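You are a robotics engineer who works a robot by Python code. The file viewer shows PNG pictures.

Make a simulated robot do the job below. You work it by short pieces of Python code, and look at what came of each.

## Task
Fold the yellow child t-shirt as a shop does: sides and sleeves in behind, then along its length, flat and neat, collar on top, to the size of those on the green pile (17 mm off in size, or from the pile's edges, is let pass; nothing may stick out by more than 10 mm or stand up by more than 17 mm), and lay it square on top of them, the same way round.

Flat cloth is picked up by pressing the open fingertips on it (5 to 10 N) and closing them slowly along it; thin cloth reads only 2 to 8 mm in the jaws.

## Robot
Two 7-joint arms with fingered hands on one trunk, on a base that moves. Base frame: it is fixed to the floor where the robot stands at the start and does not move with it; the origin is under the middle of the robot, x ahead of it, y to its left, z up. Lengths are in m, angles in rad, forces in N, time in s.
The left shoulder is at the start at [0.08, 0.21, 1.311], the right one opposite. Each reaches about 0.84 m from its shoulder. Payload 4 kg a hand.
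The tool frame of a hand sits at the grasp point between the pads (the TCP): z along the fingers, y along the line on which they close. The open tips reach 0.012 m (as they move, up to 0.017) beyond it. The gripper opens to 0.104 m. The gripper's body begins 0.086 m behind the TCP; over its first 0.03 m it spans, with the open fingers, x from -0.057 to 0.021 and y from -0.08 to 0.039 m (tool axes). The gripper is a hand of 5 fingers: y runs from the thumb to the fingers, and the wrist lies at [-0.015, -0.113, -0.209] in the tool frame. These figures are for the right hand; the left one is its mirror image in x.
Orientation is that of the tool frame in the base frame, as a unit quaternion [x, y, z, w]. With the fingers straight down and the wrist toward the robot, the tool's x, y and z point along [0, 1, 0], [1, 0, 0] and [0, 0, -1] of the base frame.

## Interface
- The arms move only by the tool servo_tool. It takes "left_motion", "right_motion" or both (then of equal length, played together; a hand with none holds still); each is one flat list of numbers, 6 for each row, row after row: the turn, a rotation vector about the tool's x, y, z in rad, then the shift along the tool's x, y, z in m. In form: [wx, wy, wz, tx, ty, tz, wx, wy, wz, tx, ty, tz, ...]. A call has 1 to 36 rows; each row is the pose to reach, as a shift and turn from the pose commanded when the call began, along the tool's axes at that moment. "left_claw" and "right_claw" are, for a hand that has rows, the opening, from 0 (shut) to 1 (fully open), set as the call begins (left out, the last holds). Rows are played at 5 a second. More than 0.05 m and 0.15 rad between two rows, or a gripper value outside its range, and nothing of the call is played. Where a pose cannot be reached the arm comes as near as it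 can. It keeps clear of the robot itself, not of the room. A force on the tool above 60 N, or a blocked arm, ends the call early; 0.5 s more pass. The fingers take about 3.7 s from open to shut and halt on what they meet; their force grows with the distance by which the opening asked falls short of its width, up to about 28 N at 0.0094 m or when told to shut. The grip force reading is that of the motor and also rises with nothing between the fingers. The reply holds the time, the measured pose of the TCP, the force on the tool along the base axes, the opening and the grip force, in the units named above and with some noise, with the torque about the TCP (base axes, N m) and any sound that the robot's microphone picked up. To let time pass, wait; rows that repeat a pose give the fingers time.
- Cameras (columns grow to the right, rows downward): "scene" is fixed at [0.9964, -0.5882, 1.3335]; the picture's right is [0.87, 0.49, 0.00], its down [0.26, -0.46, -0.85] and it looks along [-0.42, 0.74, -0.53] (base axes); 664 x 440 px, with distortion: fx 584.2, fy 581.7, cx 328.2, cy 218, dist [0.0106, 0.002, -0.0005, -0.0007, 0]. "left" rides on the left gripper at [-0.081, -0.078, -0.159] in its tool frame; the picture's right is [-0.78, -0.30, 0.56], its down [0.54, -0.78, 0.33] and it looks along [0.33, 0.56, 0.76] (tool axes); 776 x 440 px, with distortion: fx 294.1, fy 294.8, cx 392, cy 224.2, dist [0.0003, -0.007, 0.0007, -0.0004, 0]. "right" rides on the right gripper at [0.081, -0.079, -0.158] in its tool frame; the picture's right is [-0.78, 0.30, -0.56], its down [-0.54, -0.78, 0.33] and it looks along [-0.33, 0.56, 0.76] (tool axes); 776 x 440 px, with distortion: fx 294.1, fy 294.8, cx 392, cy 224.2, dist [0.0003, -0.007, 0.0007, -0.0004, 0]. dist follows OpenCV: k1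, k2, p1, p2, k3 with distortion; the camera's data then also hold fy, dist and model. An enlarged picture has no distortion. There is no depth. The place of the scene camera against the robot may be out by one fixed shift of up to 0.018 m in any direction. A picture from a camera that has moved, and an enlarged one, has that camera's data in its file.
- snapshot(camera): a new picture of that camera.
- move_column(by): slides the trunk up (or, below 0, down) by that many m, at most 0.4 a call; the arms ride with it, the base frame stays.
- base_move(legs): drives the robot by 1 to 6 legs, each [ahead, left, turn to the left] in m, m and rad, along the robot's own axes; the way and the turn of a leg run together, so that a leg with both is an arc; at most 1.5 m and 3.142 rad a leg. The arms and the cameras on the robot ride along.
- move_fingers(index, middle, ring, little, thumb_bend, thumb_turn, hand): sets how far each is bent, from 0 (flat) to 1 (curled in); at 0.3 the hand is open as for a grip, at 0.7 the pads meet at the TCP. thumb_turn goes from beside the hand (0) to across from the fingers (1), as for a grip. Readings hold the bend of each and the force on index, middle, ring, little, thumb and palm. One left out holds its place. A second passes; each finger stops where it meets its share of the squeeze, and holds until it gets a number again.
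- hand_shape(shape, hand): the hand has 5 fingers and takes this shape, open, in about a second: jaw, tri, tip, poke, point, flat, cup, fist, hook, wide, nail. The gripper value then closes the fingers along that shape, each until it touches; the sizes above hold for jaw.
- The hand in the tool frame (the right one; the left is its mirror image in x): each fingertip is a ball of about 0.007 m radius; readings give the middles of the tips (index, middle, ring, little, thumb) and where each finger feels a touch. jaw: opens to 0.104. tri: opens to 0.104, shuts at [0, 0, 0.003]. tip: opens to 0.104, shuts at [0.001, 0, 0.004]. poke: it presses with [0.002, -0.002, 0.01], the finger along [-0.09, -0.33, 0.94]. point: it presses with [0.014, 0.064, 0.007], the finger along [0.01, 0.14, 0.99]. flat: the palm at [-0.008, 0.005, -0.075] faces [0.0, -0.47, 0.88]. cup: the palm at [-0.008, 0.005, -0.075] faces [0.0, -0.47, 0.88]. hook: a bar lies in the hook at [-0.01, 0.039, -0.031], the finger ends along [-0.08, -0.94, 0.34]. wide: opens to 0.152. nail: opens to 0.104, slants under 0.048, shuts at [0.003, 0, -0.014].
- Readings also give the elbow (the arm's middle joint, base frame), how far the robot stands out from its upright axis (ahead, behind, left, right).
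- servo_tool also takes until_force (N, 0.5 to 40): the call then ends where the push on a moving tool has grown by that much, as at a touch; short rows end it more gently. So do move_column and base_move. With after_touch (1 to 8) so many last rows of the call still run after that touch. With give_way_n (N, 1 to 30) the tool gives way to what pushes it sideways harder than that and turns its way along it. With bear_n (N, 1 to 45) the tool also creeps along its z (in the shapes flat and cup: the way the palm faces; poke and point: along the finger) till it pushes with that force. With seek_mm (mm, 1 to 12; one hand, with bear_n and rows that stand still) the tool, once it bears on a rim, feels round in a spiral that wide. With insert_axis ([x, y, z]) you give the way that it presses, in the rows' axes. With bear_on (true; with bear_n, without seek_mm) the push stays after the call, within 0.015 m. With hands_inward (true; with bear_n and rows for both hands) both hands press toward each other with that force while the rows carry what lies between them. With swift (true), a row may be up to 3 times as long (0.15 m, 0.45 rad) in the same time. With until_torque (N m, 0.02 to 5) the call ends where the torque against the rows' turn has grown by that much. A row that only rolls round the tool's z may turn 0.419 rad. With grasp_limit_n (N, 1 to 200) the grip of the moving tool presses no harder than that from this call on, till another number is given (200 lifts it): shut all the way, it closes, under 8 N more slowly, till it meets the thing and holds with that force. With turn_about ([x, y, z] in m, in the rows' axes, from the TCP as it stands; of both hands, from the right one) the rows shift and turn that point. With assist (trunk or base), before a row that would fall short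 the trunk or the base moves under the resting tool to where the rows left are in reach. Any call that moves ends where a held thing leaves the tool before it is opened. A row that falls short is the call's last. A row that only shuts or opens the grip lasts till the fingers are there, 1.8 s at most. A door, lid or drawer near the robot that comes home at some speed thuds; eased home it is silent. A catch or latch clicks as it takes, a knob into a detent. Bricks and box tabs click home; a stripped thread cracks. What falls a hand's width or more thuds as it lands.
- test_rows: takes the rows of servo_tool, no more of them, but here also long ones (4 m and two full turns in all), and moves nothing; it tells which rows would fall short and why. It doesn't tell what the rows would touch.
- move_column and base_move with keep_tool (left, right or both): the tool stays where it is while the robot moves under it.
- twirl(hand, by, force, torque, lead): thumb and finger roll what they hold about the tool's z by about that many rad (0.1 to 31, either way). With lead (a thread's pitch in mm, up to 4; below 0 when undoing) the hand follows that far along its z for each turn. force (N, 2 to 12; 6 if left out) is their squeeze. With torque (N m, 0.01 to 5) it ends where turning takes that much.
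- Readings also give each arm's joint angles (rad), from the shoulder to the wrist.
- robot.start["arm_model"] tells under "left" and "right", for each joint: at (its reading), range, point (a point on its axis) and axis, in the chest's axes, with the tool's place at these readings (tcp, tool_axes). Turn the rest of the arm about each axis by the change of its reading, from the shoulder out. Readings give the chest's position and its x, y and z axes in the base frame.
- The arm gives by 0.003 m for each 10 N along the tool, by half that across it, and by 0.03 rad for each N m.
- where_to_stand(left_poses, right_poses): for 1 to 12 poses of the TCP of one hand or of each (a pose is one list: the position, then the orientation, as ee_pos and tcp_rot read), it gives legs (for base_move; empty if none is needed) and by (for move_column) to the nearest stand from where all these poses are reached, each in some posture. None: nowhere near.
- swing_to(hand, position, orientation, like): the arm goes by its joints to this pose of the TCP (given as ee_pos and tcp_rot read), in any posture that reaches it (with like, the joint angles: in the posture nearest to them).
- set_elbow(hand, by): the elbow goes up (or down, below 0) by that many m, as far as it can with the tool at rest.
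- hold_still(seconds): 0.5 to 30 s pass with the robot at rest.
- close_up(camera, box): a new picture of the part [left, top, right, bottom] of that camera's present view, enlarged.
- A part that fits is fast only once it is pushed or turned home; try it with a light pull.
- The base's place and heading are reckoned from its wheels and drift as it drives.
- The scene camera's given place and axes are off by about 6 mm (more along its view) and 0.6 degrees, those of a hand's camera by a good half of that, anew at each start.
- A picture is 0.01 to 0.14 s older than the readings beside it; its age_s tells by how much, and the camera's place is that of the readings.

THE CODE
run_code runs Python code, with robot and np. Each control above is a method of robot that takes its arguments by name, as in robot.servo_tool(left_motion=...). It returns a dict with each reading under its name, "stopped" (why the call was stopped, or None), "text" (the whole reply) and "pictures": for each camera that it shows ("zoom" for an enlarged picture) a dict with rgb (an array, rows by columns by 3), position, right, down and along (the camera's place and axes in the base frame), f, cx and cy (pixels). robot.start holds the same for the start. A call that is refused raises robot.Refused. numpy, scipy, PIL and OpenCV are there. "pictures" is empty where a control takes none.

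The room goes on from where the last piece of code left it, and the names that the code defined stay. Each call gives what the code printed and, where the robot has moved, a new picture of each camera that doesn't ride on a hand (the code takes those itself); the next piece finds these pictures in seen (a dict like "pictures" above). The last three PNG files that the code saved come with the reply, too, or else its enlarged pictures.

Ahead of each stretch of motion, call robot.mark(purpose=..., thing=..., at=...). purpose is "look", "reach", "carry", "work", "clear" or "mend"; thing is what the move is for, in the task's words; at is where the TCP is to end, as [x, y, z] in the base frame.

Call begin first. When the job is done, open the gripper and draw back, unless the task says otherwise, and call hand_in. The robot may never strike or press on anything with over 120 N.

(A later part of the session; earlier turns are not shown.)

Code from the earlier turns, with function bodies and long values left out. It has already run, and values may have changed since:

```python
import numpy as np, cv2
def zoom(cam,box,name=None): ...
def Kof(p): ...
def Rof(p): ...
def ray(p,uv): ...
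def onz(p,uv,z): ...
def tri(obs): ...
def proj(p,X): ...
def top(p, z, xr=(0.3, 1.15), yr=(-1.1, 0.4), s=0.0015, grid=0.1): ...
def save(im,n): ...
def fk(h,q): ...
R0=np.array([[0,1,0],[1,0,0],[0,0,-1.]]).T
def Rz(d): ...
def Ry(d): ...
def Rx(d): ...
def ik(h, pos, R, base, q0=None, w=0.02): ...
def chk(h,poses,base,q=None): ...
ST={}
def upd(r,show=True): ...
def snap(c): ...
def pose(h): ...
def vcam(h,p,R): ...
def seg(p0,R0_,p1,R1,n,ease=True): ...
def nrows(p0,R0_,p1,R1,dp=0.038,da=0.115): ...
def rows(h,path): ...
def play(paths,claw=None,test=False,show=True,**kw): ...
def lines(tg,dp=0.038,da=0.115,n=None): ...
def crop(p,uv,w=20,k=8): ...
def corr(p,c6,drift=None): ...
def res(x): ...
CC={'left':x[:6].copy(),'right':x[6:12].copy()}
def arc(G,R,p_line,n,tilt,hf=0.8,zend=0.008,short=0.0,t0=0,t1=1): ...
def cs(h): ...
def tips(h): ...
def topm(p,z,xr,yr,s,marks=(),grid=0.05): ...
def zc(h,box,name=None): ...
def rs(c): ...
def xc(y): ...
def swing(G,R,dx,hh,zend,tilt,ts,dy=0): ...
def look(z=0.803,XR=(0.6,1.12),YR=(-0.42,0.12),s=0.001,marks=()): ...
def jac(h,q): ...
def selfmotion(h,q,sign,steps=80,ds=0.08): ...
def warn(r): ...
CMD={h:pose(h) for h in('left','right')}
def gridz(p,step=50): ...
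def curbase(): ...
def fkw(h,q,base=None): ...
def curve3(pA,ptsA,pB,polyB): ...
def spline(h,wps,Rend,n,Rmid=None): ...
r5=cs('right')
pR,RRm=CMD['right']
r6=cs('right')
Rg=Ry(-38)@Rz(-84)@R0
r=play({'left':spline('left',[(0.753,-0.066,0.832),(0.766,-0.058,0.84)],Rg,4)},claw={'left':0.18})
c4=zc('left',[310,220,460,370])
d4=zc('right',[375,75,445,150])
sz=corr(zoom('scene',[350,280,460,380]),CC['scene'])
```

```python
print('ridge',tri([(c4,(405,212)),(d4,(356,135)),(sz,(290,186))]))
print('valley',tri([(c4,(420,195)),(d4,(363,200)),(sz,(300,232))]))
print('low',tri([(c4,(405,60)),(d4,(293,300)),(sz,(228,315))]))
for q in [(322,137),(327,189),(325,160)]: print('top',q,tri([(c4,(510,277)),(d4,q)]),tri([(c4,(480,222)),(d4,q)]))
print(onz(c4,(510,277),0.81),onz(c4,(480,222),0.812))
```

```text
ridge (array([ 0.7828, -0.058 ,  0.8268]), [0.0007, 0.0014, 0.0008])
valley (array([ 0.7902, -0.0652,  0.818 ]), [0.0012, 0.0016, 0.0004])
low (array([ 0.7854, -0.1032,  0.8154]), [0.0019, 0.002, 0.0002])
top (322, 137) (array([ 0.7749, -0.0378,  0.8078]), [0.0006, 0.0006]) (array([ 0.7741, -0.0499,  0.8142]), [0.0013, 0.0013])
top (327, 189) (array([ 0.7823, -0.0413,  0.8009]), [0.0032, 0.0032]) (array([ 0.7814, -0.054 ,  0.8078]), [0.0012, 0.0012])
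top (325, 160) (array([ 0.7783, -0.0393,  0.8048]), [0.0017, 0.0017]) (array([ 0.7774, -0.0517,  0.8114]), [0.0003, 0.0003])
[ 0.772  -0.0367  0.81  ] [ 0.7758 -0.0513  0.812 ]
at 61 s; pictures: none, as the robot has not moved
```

```python
r=play({'left':spline('left',[(0.775,-0.057,0.831),(0.7838,-0.056,0.822)],Rg,3)});warn(r)
r=play({'left':[CMD['left']]*5},claw={'left':0.008},grasp_limit_n=6);warn(r)
print(ST['left_fingertips'])
c4=zc('left',[310,220,460,370]);d4=zc('right',[375,75,445,150])
save(np.vstack([gridz(c4),gridz(d4)]),'a.png')
```

```text
t 62.1 stopped: None
  left [0.7836, -0.056, 0.8223] F [0.1, 0.9, 2.8] open 0.0175 grip 0.0 elbow [0.359, 0.06, 1.039] ff [0.1, 0.0, 0.1, 0.1, 0.0, 0.1]
  right [0.8202, -0.3298, 0.8856] F [-0.9, -0.8, -0.5] open 0.0226 grip 0.0 elbow [0.662, -0.64, 1.035] ff [0.0, 0.0, 0.1, 0.1, 0.1, 0.0]
   left off target [-0.0002  0.      0.0003] 0.006
[]
t 64.6 stopped: None
  left [0.7834, -0.0559, 0.8223] F [0.0, 1.0, 2.8] open 0.0 grip 5.4 elbow [0.359, 0.0599, 1.04] ff [0.1, 0.0, 0.1, 0.0, 0.1, 0.1]
  right [0.8203, -0.3298, 0.8856] F [-0.9, -0.9, -0.4] open 0.0226 grip 0.1 elbow [0.662, -0.64, 1.035] ff [0.1, 0.0, 0.1, 0.0, 0.0, 0.1]
   left off target [-0.0002  0.0001  0.    ] 0.002
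[]
[[-0.001, 0.0051, 0.0033], [0.0094, -0.0019, -0.0581], [0.0255, -0.0056, -0.0651], [0.0372, -0.0056, -0.07], [0.0001, -0.01, 0.0037]]
at 65 s; pictures: scene, a.png
```

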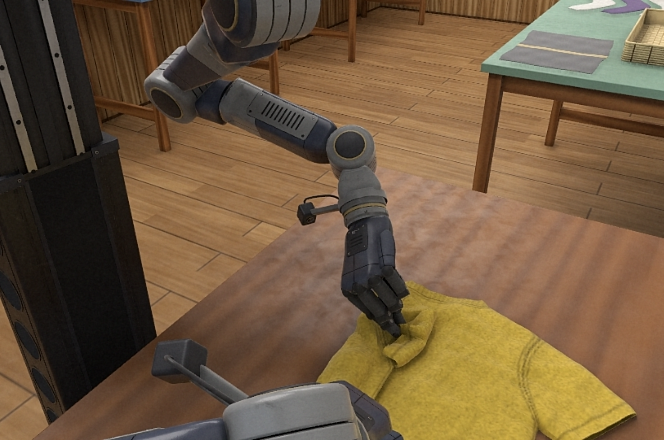

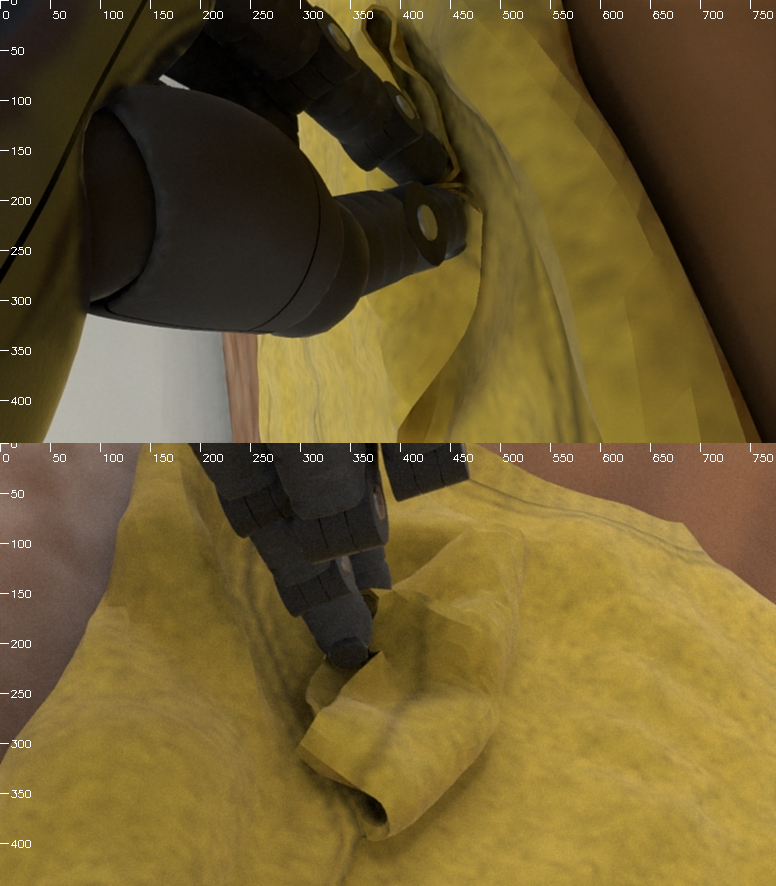

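```python
wp=[(0.793,-0.056,0.848),(0.823,-0.055,0.86),(0.85,-0.054,0.848),(0.863,-0.053,0.832)]
best=None
for tl_ in[38,32,25,18]:
    pa=spline('left',wp,Ry(tl_)@Rz(-75)@R0,12)
    t=robot.test_rows(left_motion=rows('left',pa))['text'].split('\n')[0];print(tl_,t)
    if t.startswith('every'): best=pa;break
robot.mark(purpose='mend',thing='near cuff of the yellow t-shirt',at=list(wp[-1]))
r=play({'left':best});warn(r);print(ST['left_joint angles'])
V=look(z=0.807)
zoom('scene',[340,260,500,400],'c.png')
```

```text
38 left hand would fall short: row 11, 12 (row 11: joint 1 at its end (1 is at the shoulder); short by 0.005 m and 0.052 rad; another posture of the arm reaches the last pose; with assist the robot looks for a place from which the rows are in reach)
32 left hand would fall short: row 12 (row 12: joint 1 at its end (1 is at the shoulder); short by 0.004 m and 0.035 rad; another posture of the arm reaches the last pose; with assist the robot looks for a place from which the rows are in reach)
25 every row is in reach
t 67.7 stopped: None
  left [0.8632, -0.0525, 0.8323] F [-1.6, -0.4, 0.3] open 0.0 grip 5.9 elbow [0.655, 0.162, 0.993] ff [0.0, 0.0, 0.1, 0.0, 0.0, 0.1]
  right [0.8201, -0.3295, 0.8856] F [0.1, -0.5, -1.0] open 0.0226 grip 0.0 elbow [0.661, -0.64, 1.035] ff [0.0, 0.1, 0.0, 0.0, 0.1, 0.0]
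   left off target [0.0002 0.0005 0.0003] 0.003
[]
[-1.817, -0.763, 1.712, 1.536, 1.419, -1.641, -0.824]
at 68 s; pictures: scene, a.png, b.png, c.png
```

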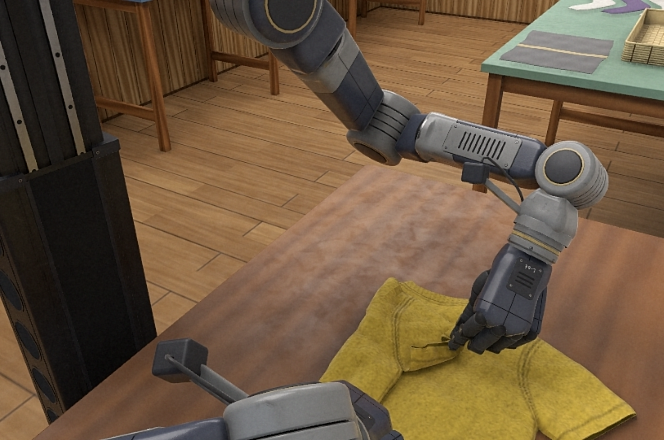

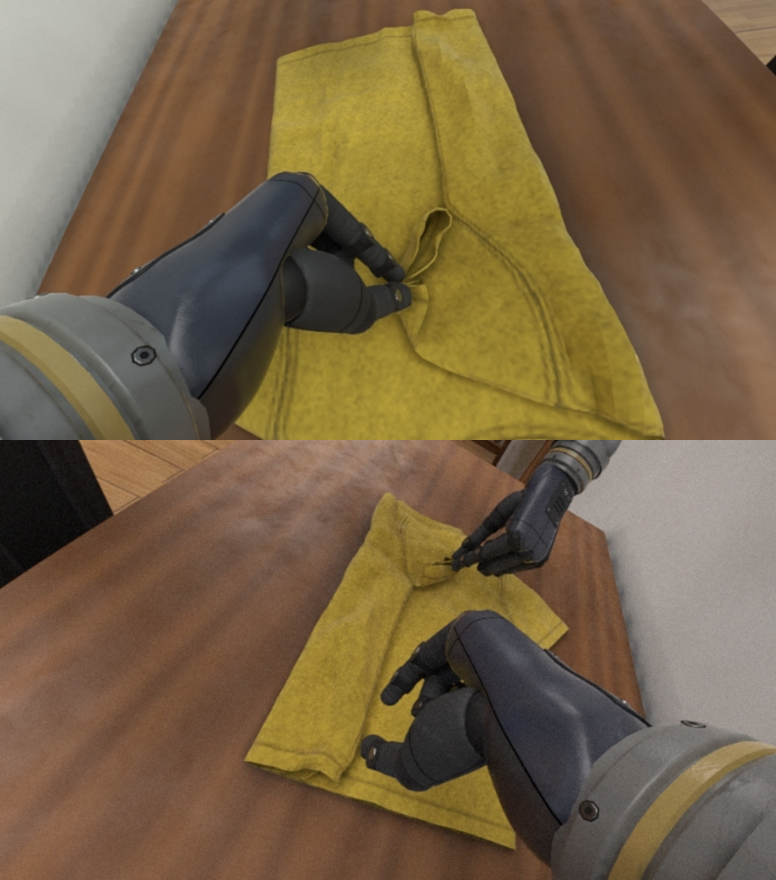

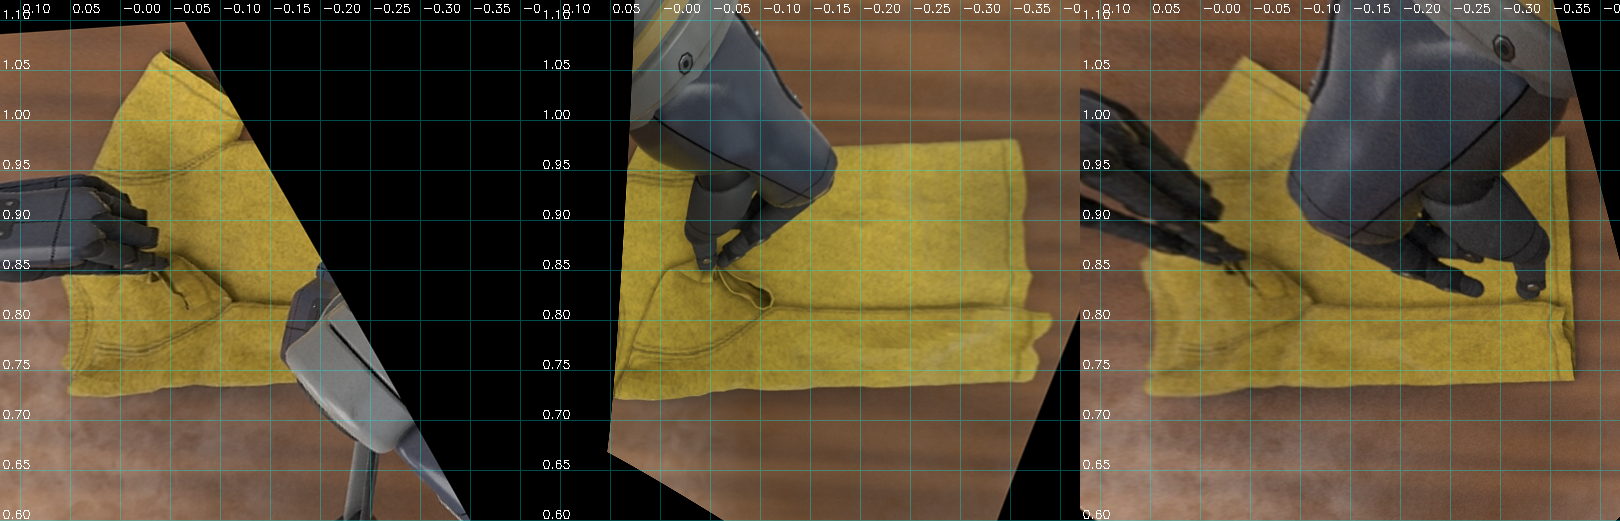

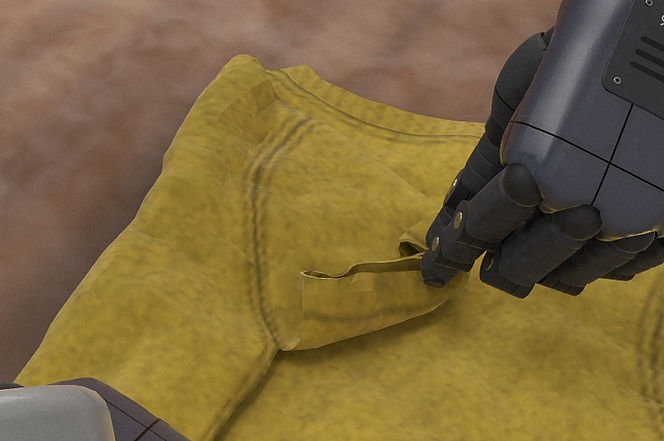

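```python
robot.mark(purpose='clear',thing='near cuff of the yellow t-shirt',at=[0.885,-0.05,0.90])
pL,RLm=CMD['left']
pa=[(pL+[0.002,0,0],RLm),(pL+[0.005,0,0.002],RLm)]+spline('left',[(0.878,-0.052,0.85),(0.885,-0.045,0.895)],Ry(8)@Rz(-62)@R0,5)
print(robot.test_rows(left_motion=rows('left',pa))['text'].split('\n')[0])
r=play({'left':pa},claw={'left':0.3});warn(r);print(ST['left_joint angles'])
V=look(z=0.807)
zoom('scene',[340,260,500,400],'c.png')
```

```text
every row is in reach
t 69.6 stopped: None
  left [0.885, -0.0451, 0.8945] F [-1.1, -0.5, 0.2] open 0.0316 grip 0.0 elbow [0.618, 0.171, 0.992] ff [0.1, 0.0, 0.1, 0.0, 0.0, 0.0]
  right [0.8204, -0.3294, 0.8856] F [0.1, -0.8, -0.5] open 0.0226 grip 0.0 elbow [0.662, -0.64, 1.035] ff [0.1, 0.0, 0.0, 0.1, 0.0, 0.1]
   left off target [ 0.     -0.0001 -0.0005] 0.006
[]
[-1.632, -0.763, 1.744, 1.895, 1.272, -1.538, -0.623]
at 70 s; pictures: scene, a.png, b.png, c.png
```

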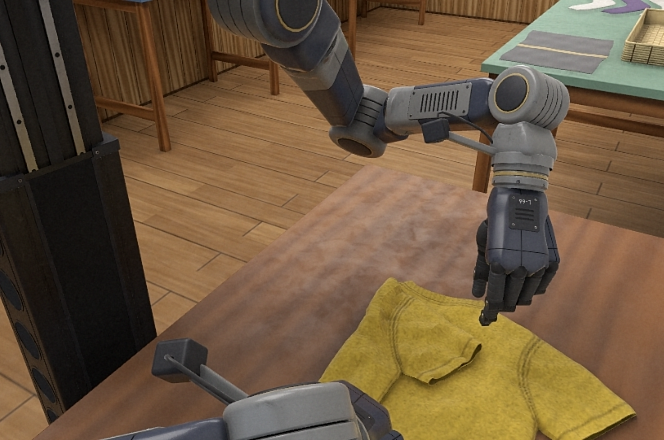

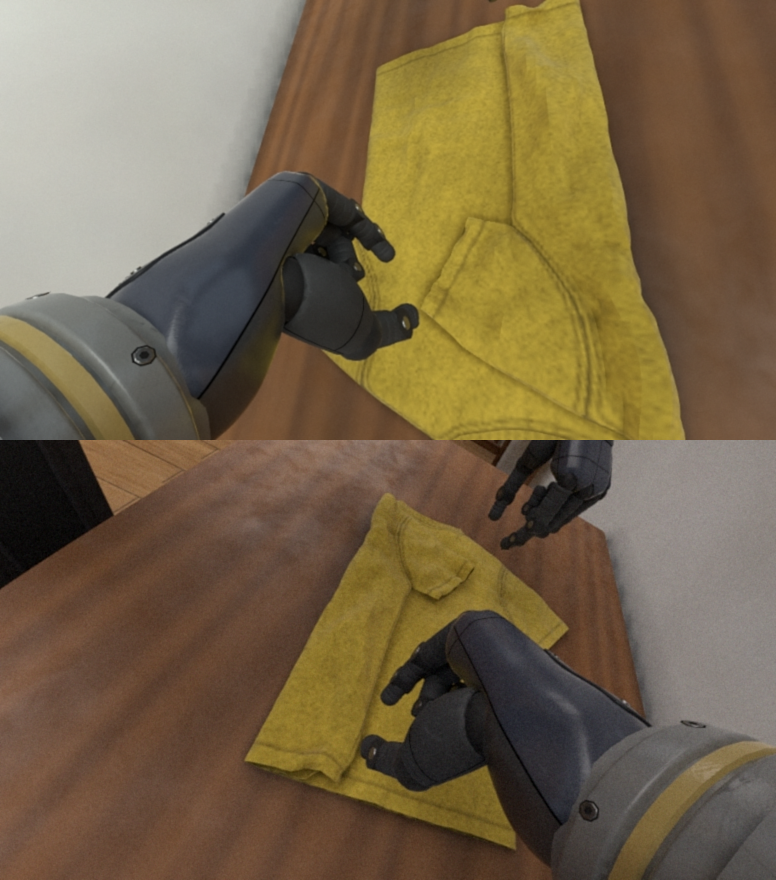

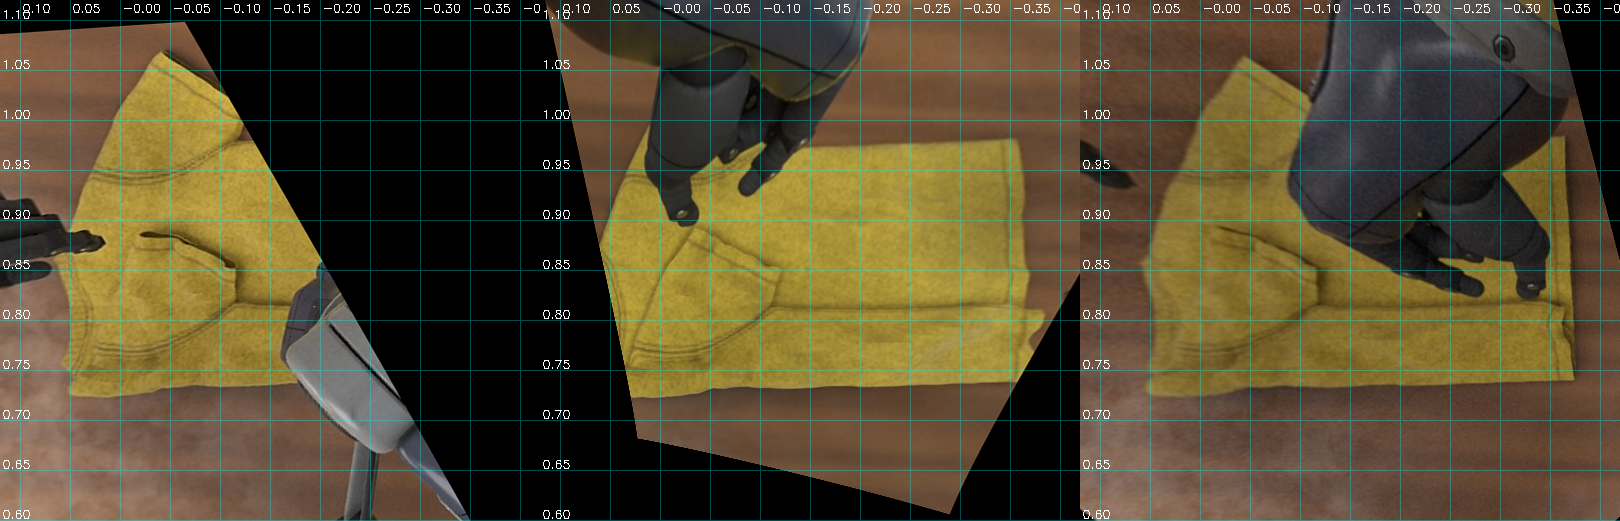

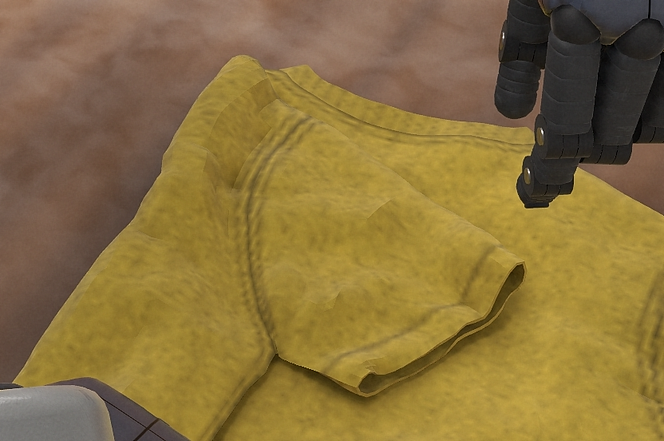

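```python
ax=np.array([-0.03,1,0]);ax/=np.linalg.norm(ax); nx=np.array([ax[1],-ax[0],0])
GL=np.array([1.033,-0.040,0.813]); RL=Rz(-35)@R0
GR=np.array([0.9735,-0.332,0.812]); RR=Ry(22)@Rz(90)@R0
def tst(h,pa): return robot.test_rows(**{h+'_motion':rows(h,pa)})['text'].split('\n')[0]
ts=np.linspace(0,1,13)[1:]
pl_=lines({'left':(GL,RL)})['left']+swing(GL+[-0.011,0.008,0],RL,-0.217,0.08,0.018,-36,ts)
pr_=lines({'right':(GR,RR)})['right']+swing(GR+[0,0.014,0],RR,-0.096,0.028,0.014,-77,ts)
print(tst('left',pl_));print(tst('right',pr_));print(len(pl_),len(pr_))
base=curbase()
chk('left',[(GL,RL),pl_[-6],pl_[-1]],base,np.array(ST['left_joint angles']))
chk('left',[(GL,RL),pl_[-6],pl_[-1]],base,np.array([0.8,0.6,-0.9,1.5,0.7,-1.2,-0.4]))
```

```text
left hand would fall short: row 5 (row 5: joint 1 at its end (1 is at the shoulder); short by 0.015 m and 0.035 rad; another posture of the arm reaches the last pose; with assist the robot looks for a place from which the rows are in reach)
every row is in reach
17 17
left [ 1.033 -0.04   0.813] err 0.005 0.026 q [-1.86 -0.86  1.57  1.52  1.   -0.88 -0.23] elbow [0.67 0.18 1.01]
left [ 0.885 -0.036  0.902] err 0.000 0.000 q [-0.44 -0.5   0.8   2.28  0.78 -1.01 -0.74] elbow [0.45 0.05 0.96]
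left [ 0.805 -0.039  0.831] err 0.000 0.000 q [ 0.73 -0.82  0.19  2.08  1.45 -1.03 -2.09] elbow [ 0.39 -0.16  1.02]
left [ 1.033 -0.04   0.813] err 0.000 0.000 q [ 0.94  0.44 -0.79  1.49  0.66 -1.25 -0.58] elbow [0.66 0.06 0.93]
left [ 0.885 -0.036  0.902] err 0.000 0.000 q [ 0.38 -0.31  0.21  2.28  0.73 -1.26 -1.03] elbow [ 0.48 -0.06  0.93]
left [ 0.805 -0.039  0.831] err 0.000 0.000 q [ 0.78 -0.81  0.18  2.08  1.43 -1.07 -2.09] elbow [ 0.4  -0.17  1.02]
at 70 s; pictures: scene
```

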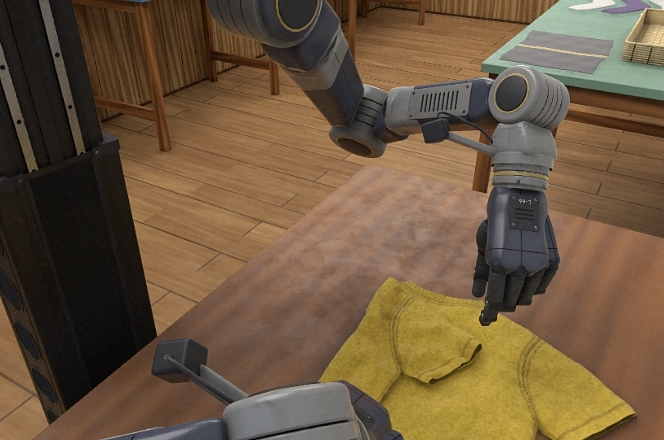

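```python
qL=np.array(ST['left_joint angles']);qR=np.array(ST['right_joint angles'])
for b_ in [(0.495,-0.23,-10.2,1.211),(0.48,-0.25,-12,1.211),(0.48,-0.27,-10.2,1.211)]:
    print(b_)
    chk('left',[(GL,RL),pl_[-6],pl_[-1]],b_,qL); chk('right',[(GR,RR),pr_[-1]],b_,qR)
```

```text
(0.495, -0.23, -10.2, 1.211)
left [ 1.033 -0.04   0.813] err 0.000 0.000 q [-1.81 -0.72  1.67  1.58  0.9  -1.03 -0.31] elbow [0.67 0.15 0.98]
left [ 0.885 -0.036  0.902] err 0.000 0.000 q [-0.23 -0.55  0.69  2.32  0.85 -1.03 -0.85] elbow [0.45 0.02 0.96]
left [ 0.805 -0.039  0.831] err 0.000 0.000 q [ 0.84 -0.85  0.24  2.08  1.49 -1.16 -2.16] elbow [ 0.42 -0.19  1.03]
right [ 0.974 -0.332  0.812] err 0.000 0.000 q [ 0.07  1.08 -1.17  0.52  1.71 -1.53 -1.31] elbow [ 0.78 -0.53  1.06]
right [ 0.878 -0.321  0.826] err 0.000 0.000 q [-0.69 -0.37  0.32  1.91  0.96 -0.71 -2.13] elbow [ 0.42 -0.51  0.94]
(0.48, -0.25, -12, 1.211)
left [ 1.033 -0.04   0.813] err 0.000 0.000 q [-1.77 -0.75  1.7   1.52  0.97 -1.02 -0.39] elbow [0.66 0.13 0.99]
left [ 0.885 -0.036  0.902] err 0.000 0.000 q [-0.28 -0.52  0.86  2.27  0.94 -1.08 -0.9 ] elbow [0.45 0.   0.96]
left [ 0.805 -0.039  0.831] err 0.000 0.000 q [ 0.79 -0.77  0.32  2.05  1.5  -1.17 -2.09] elbow [ 0.42 -0.19  1.01]
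right [ 0.974 -0.332  0.812] err 0.000 0.000 q [-0.15  1.13 -0.97  0.25  1.58 -1.56 -1.4 ] elbow [ 0.78 -0.5   1.07]
right [ 0.878 -0.321  0.826] err 0.000 0.000 q [-0.64 -0.26  0.23  1.85  0.86 -0.73 -2.08] elbow [ 0.42 -0.51  0.93]
(0.48, -0.27, -10.2, 1.211)
left [ 1.033 -0.04   0.813] err 0.000 0.000 q [-1.8  -0.78  1.72  1.48  1.03 -1.01 -0.44] elbow [0.66 0.12 1.  ]
left [ 0.885 -0.036  0.902] err 0.000 0.000 q [-0.38 -0.5   0.97  2.23  1.   -1.11 -0.93] elbow [ 0.46 -0.01  0.95]
left [ 0.805 -0.039  0.831] err 0.000 0.000 q [ 0.7  -0.72  0.38  2.03  1.5  -1.18 -2.04] elbow [ 0.41 -0.19  1.  ]
right [ 0.974 -0.332  0.812] err 0.000 0.000 q [-0.11  1.11 -1.01  0.33  1.62 -1.53 -1.34] elbow [ 0.78 -0.53  1.07]
right [ 0.878 -0.321  0.826] err 0.000 0.000 q [-0.62 -0.27  0.16  1.86  0.78 -0.67 -1.99] elbow [ 0.43 -0.53  0.93]
at 70 s; pictures: none, as the robot has not moved
```

```python
robot.mark(purpose='reach',thing='far sleeve and hem corner of the yellow t-shirt',at=list(GL))
r=upd(robot.base_move(legs=[[0.027,-0.004,0.0]]));print(ST['robot x, y, heading'])
CMD={h:pose(h) for h in('left','right')}
hv=np.array([0,0,0.025])
pa=lines({'left':(GL+hv,RL),'right':(GR+hv,RR)})
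for h in pa: print(tst(h,pa[h]))
r=play(pa,claw={'left':0.275,'right':0.275});warn(r)
print(ST['left_joint angles'],ST['right_joint angles'])
l5,r5,s5=cs('left'),cs('right'),cs('scene')
save(np.vstack([l5['rgb'],r5['rgb']]),'a.png')
save(np.hstack([topm(l5,0.805,(0.93,1.11),(-0.14,0.04),0.0004,tips('left')[[0,4]],grid=0.02),topm(s5,0.805,(0.93,1.11),(-0.14,0.04),0.0004,tips('left')[[0,4]],grid=0.02),topm(r5,0.805,(0.86,1.04),(-0.41,-0.23),0.0004,tips('right')[[0,4]],grid=0.02)]),'b.png')
print(tips('left')[[0,4]],tips('right')[[0,4]])
```

```text
t 71.0 stopped: None
  left [0.9116, -0.0544, 0.8949] F [-2.2, 0.0, 1.3] open 0.0316 grip 0.2 elbow [0.644, 0.162, 0.992] ff [0.0, 0.0, 0.1, 0.1, 0.1, 0.0]
  right [0.8468, -0.3382, 0.8855] F [1.3, 0.0, -0.3] open 0.0226 grip 0.0 elbow [0.687, -0.648, 1.035] ff [0.1, 0.1, 0.0, 0.0, 0.0, 0.0]
[0.4997, -0.2339, -0.178]
every row is in reach
every row is in reach
t 73.1 stopped: None
  left [1.0327, -0.0393, 0.8379] F [-1.2, -0.6, 1.0] open 0.0265 grip 0.0 elbow [0.67, 0.136, 0.976] ff [0.0, 0.0, 0.0, 0.0, 0.1, 0.1]
  right [0.9732, -0.3317, 0.8374] F [1.8, 0.5, 0.8] open 0.0265 grip 0.1 elbow [0.786, -0.555, 1.072] ff [0.1, 0.0, 0.0, 0.0, 0.0, 0.0]
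   left off target [-0.0003  0.0007 -0.0001] 0.002
   right off target [-0.0003  0.0003  0.0004] 0.0
[]
[-1.803, -0.677, 1.777, 1.651, 0.88, -1.141, -0.34] [0.136, 1.103, -1.246, 0.66, 1.765, -1.529, -1.21]
[[ 1.0504 -0.0521  0.8345]
 [ 1.0142 -0.026   0.8349]] [[ 0.972  -0.3105  0.8339]
 [ 0.9713 -0.354   0.8346]]
at 73 s; pictures: scene, a.png, b.png
```

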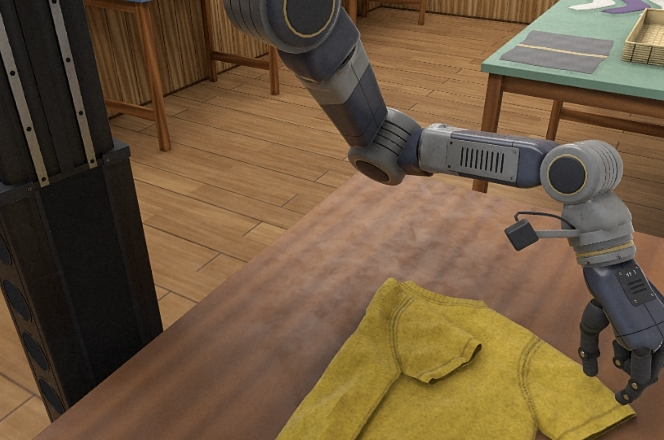

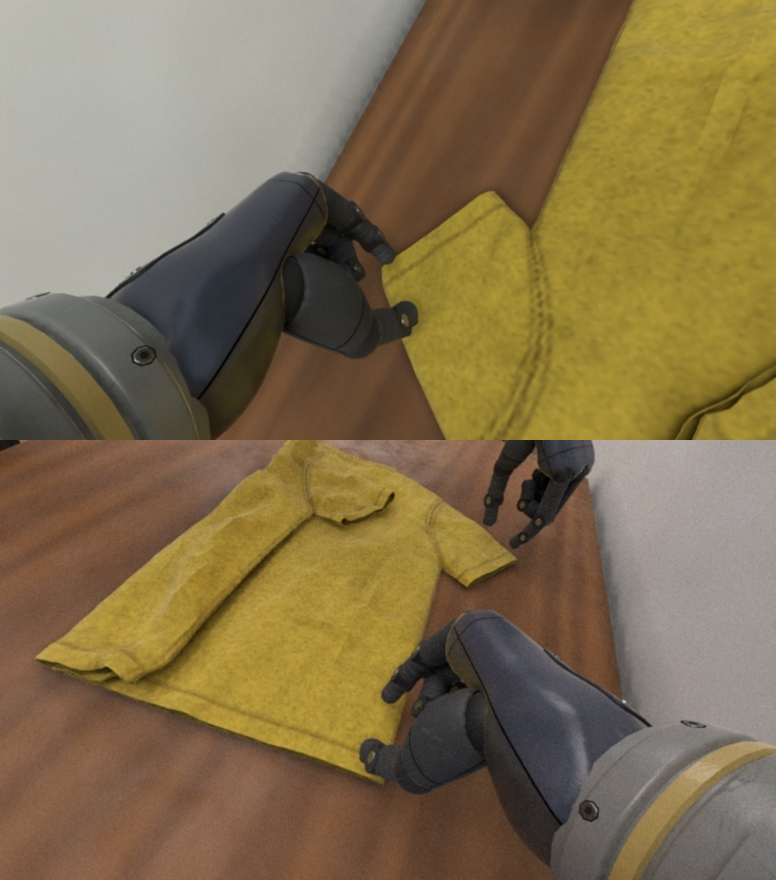

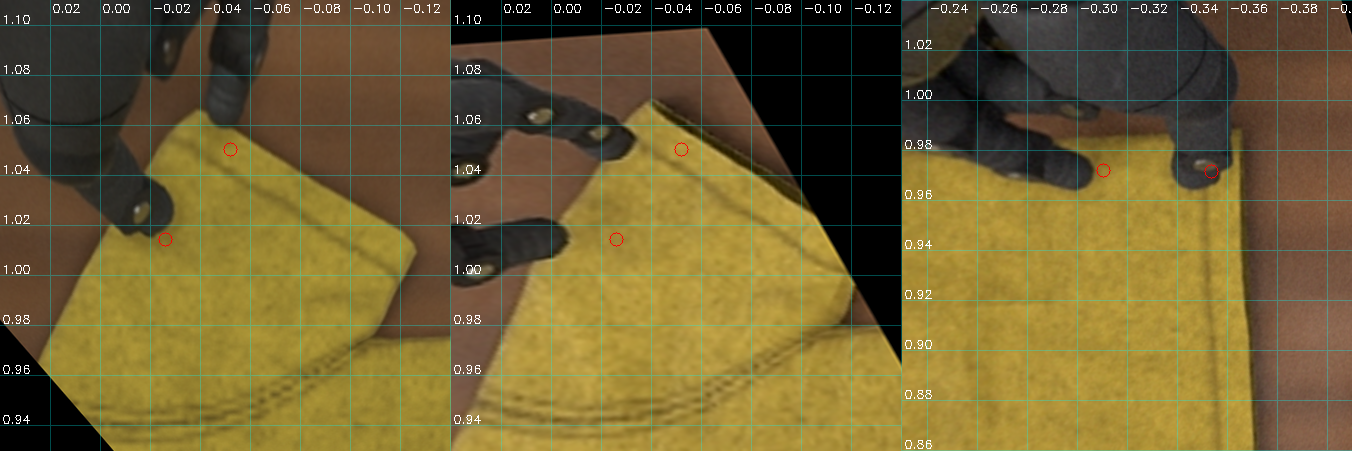

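```python
save(np.hstack([topm(r5,0.805,(0.70,1.10),(-0.40,0.10),0.0006,grid=0.02),topm(s5,0.805,(0.70,1.10),(-0.30,0.10),0.0006,grid=0.02)]),'b.png')
```

```text
at 73 s; pictures: b.png
```

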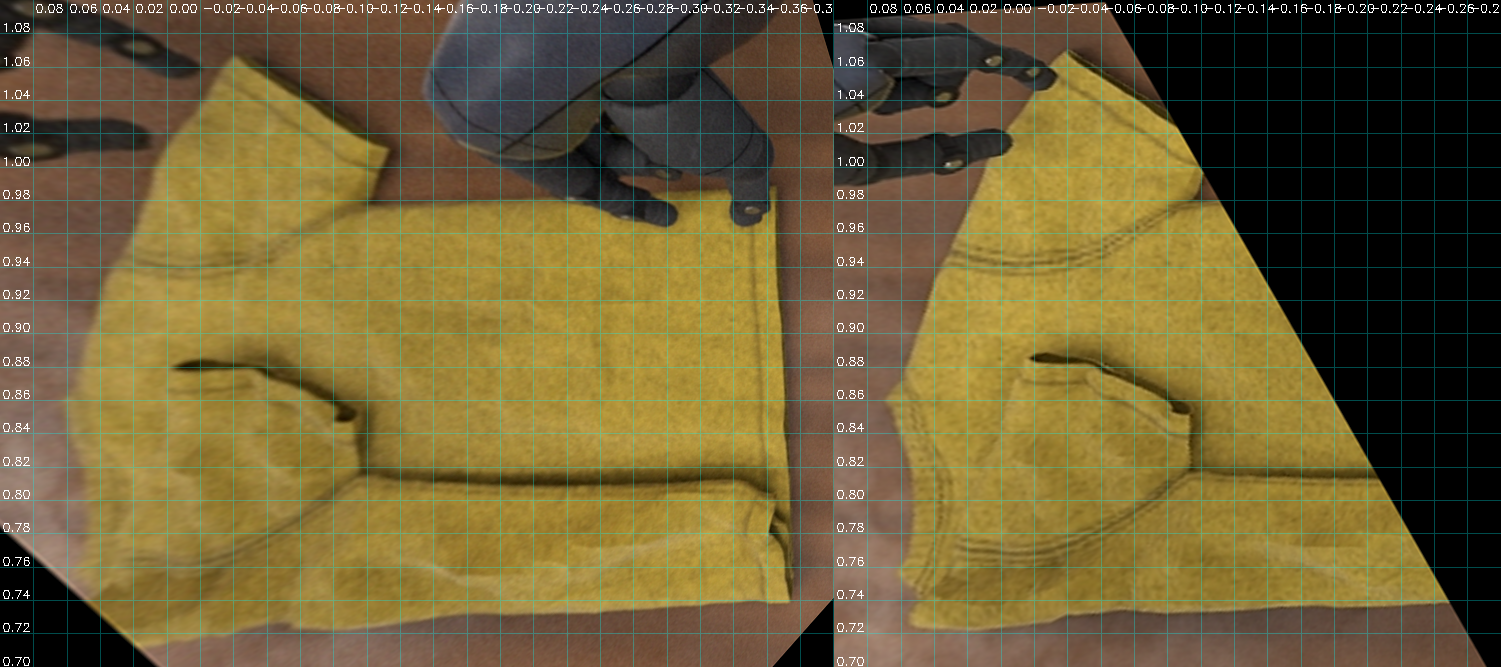

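```python
GL=np.array([1.0345,-0.0415,0.8115]); GR=np.array([0.9795,-0.337,0.811])
pa={h:seg(*CMD[h],G+[0,0,0.006],R,2)+[(G+[0,0,0.002],R),(G,R),(G,R),(G,R)] for h,G,R in(('left',GL,RL),('right',GR,RR))}
r=play(pa);warn(r)
print([l for l in r['text'].split('\n') if 'mean' in l])
print(tips('left')[[0,4]],tips('right')[[0,4]])
a=zc('left',[310,200,500,380]);b=zc('right',[300,200,480,380])
save(np.vstack([a['rgb'],b['rgb']]),'a.png')
```

```text
t 74.8 stopped: None
  left [1.0347, -0.042, 0.8137] F [-1.9, 1.0, 6.4] open 0.0269 grip 0.0 elbow [0.666, 0.126, 0.967] ff [0.0, 0.1, 0.1, 0.1, 0.0, 0.0]
  right [0.9797, -0.337, 0.8131] F [1.2, -1.1, 6.1] open 0.0312 grip 2.6 elbow [0.79, -0.539, 1.068] ff [0.0, 0.1, 0.0, 0.0, 0.0, 0.1]
   left off target [ 0.0002 -0.0005  0.0022] 0.007
   right off target [0.0002 0.     0.0021] 0.002
[]
['left_mean force: [-1.97, 0.98, 6.36]', 'right_mean force: [1.2, -0.98, 6.28]']
[[ 1.0514 -0.0548  0.8101]
 [ 1.0162 -0.0287  0.8106]] [[ 0.9783 -0.3158  0.8104]
 [ 0.9784 -0.3592  0.8108]]
at 75 s; pictures: scene, a.png
```

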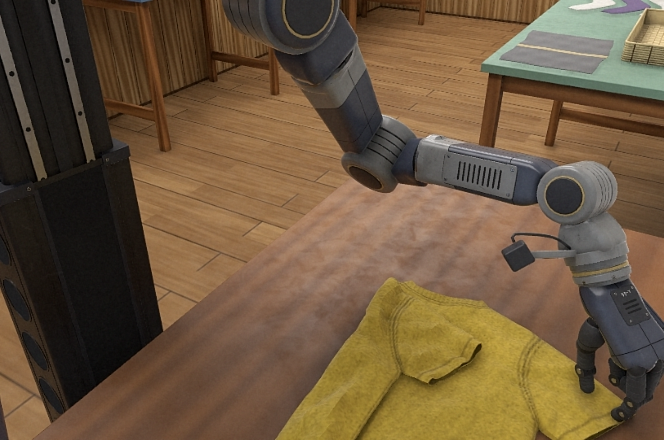

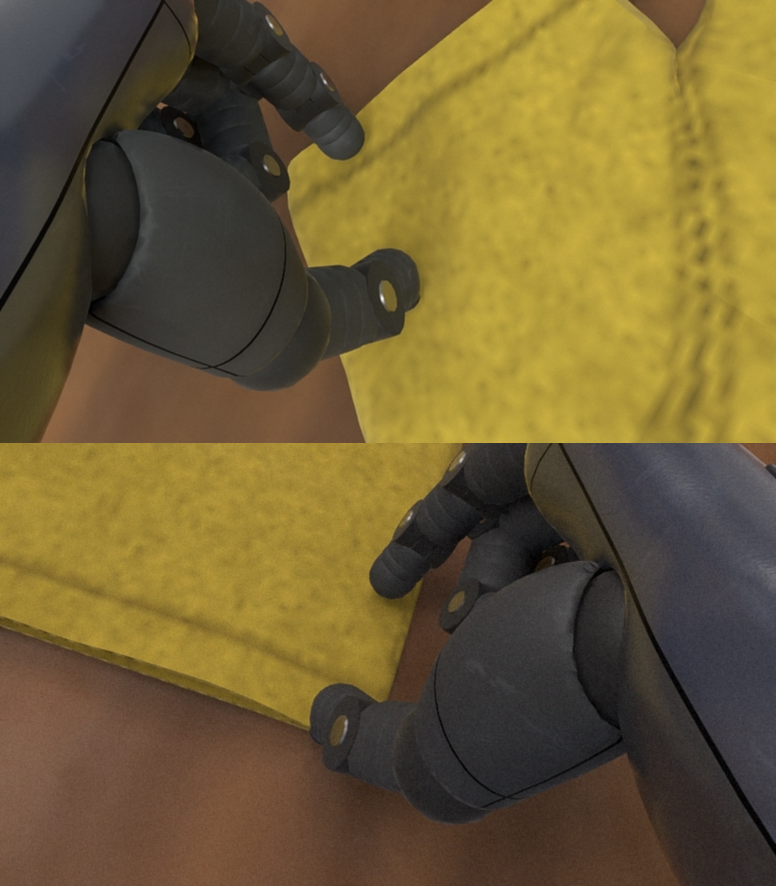

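```python
robot.mark(purpose='work',thing='pinch the far side of the yellow t-shirt',at=[1.024,-0.034,0.814])
pL,RLm=CMD['left'];pR,RRm=CMD['right']
dL=-RLm[:,1]*0.0135;dL[2]=0; dR=RRm[:,1]*0.0135;dR[2]=0
fr=[0.2,0.4,0.6,0.8,1,1,1,1]
pa={'left':[(pL+dL*f,RLm) for f in fr],'right':[(pR+dR*f,RRm) for f in fr]}
r=play(pa,claw={'left':0.008,'right':0.008},bear_n=6,grasp_limit_n=8.5);warn(r)
print(ST['left_fingertips'],ST['right_fingertips'])
a=zc('left',[310,200,500,380]);b=zc('right',[300,200,480,380])
save(np.vstack([a['rgb'],b['rgb']]),'a.png')
```

```text
t 77.0 stopped: None
  left [1.0235, -0.0349, 0.8139] F [0.8, -1.0, 6.9] open 0.0 grip 8.3 elbow [0.653, 0.126, 0.964] ff [0.1, 0.1, 0.0, 0.0, 0.0, 0.0]
  right [0.978, -0.3239, 0.8112] F [-0.6, -1.4, 7.5] open 0.0113 grip 8.3 elbow [0.791, -0.533, 1.066] ff [0.0, 0.0, 0.1, 0.0, 0.0, 0.1]
   left off target [-0.0002 -0.0007  0.0002] 0.002
   right off target [-0.0017 -0.0004 -0.0019] 0.003
[]
[[-0.0002, 0.007, 0.0053], [0.0092, -0.0029, -0.0497], [0.0249, -0.0066, -0.0586], [0.0355, -0.0079, -0.0642], [-0.0002, -0.0076, 0.0045]] [[0.0024, 0.0086, 0.0026], [-0.0085, -0.0021, -0.0577], [-0.0257, -0.0046, -0.0649], [-0.0374, -0.0056, -0.0695], [0.0018, -0.0083, 0.0009]]
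at 77 s; pictures: scene, a.png
```

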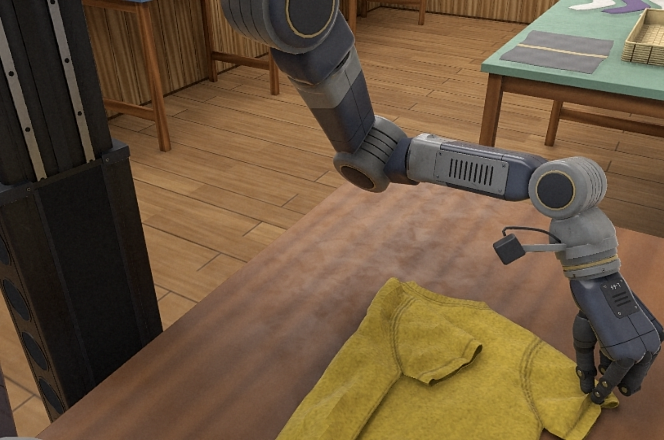

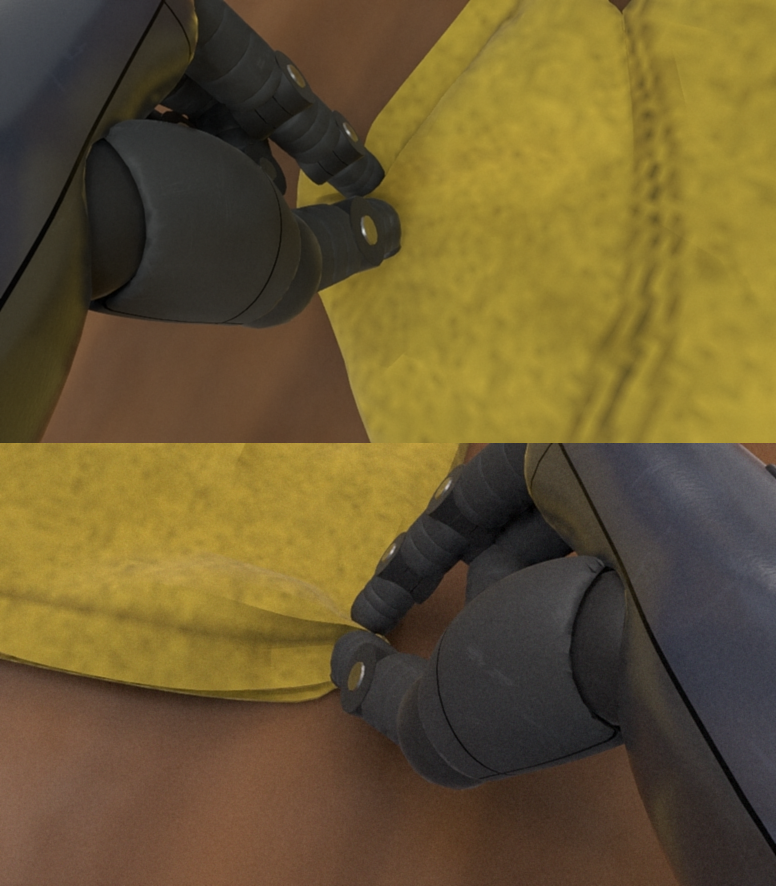

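```python
a=zc('left',[350,240,440,320]);b=zc('right',[440,50,560,160])
save(np.vstack([a['rgb'],b['rgb']]),'a.png')
zoom('scene',[520,335,650,439],'c.png')
l5,r5,s5=cs('left'),cs('right'),cs('scene')
save(np.hstack([topm(l5,0.805,(0.88,1.10),(-0.16,0.06),0.0005,tips('left')[[0,4]],grid=0.02),topm(r5,0.805,(0.88,1.10),(-0.4,0.06),0.0005,tips('right')[[0,4]],grid=0.02)]),'b.png')
```

```text
at 77 s; pictures: a.png, c.png, b.png
```

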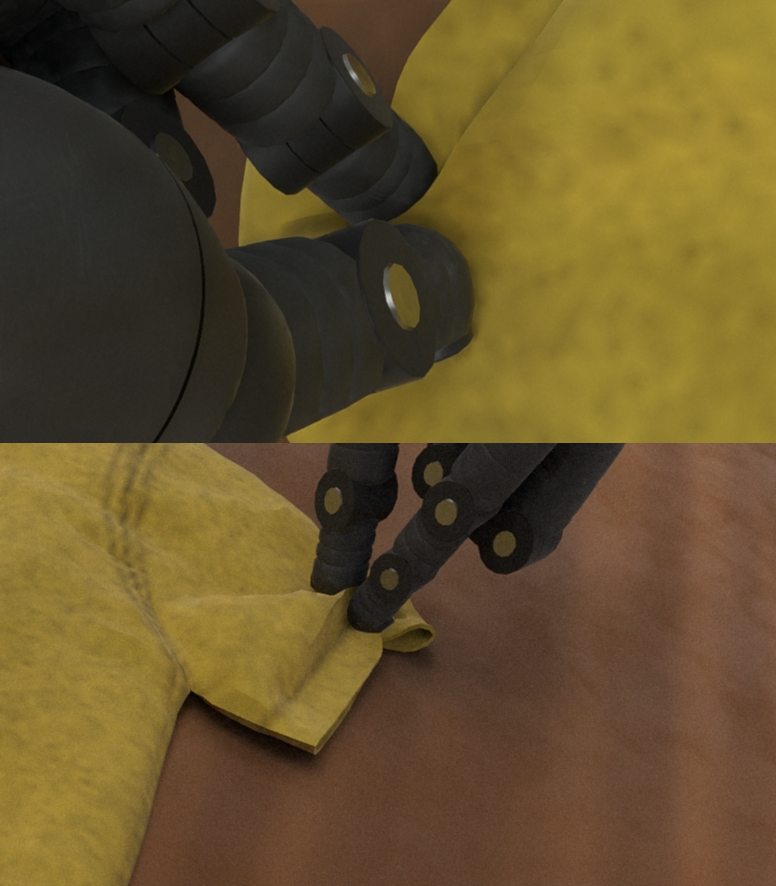

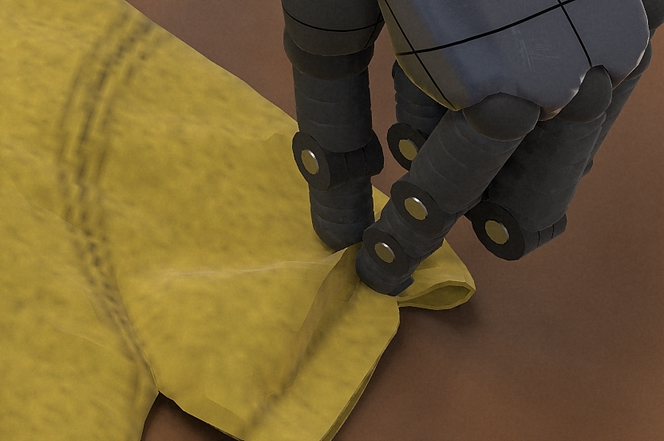

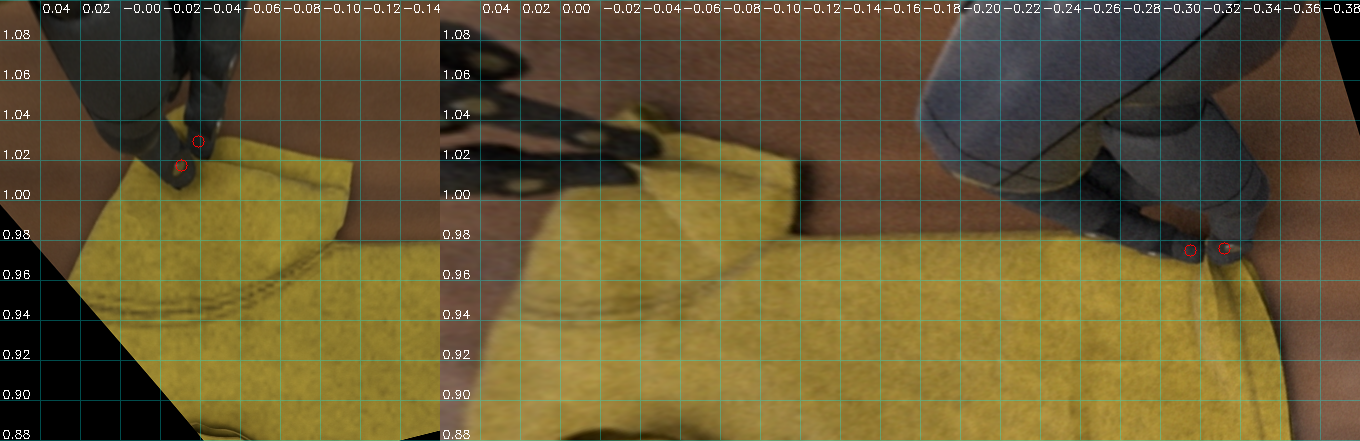

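```python
G2L,R2L=CMD['left'];G2R,R2R=CMD['right']
ts=np.linspace(0,1,15)[1:]
pa={'left':swing(G2L,R2L,-0.212,0.08,0.02,-36,ts),'right':swing(G2R,R2R,-0.100,0.03,0.016,-77,ts)}
t=robot.test_rows(left_motion=rows('left',pa['left']),right_motion=rows('right',pa['right']))['text'];print(t)
if t.startswith('every'):
    robot.mark(purpose='work',thing='fold the far side and sleeve of the yellow t-shirt in',at=list(pa['left'][-1][0]))
    r=play(pa);warn(r);print(ST['left_joint angles'],ST['right_joint angles'])
    V=look(z=0.807,XR=(0.66,1.06))
```

```text
every row is in reach
left fingertips at the last pose, as now bent (base frame): [[0.818, -0.047, 0.833], [0.782, -0.034, 0.876], [0.783, -0.019, 0.887], [0.784, -0.01, 0.895], [0.808, -0.037, 0.827]]
right fingertips at the last pose, as now bent (base frame): [[0.878, -0.319, 0.822], [0.835, -0.331, 0.864], [0.839, -0.334, 0.882], [0.842, -0.336, 0.895], [0.878, -0.335, 0.822]]
t 81.1 stopped: None
  left [0.8106, -0.0424, 0.8338] F [0.0, 0.4, 2.2] open 0.0 grip 8.4 elbow [0.347, -0.014, 1.076] ff [0.0, 0.0, 0.0, 0.1, 0.2, 0.0]
  right [0.8779, -0.327, 0.8243] F [-0.6, -0.1, 2.0] open 0.009 grip 9.2 elbow [0.5, -0.652, 0.988] ff [0.0, 0.0, 0.0, 0.0, 0.0, 0.1]
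   left off target [-0.001  -0.0011 -0.0001] 0.015
   right off target [-0.0001 -0.0001 -0.0029] 0.006
[]
[0.052, -1.04, 0.321, 2.094, 1.951, -0.51, -2.26] [1.525, 0.684, -2.382, 1.911, 0.658, -0.29, -1.37]
at 81 s; pictures: scene, a.png, b.png
```

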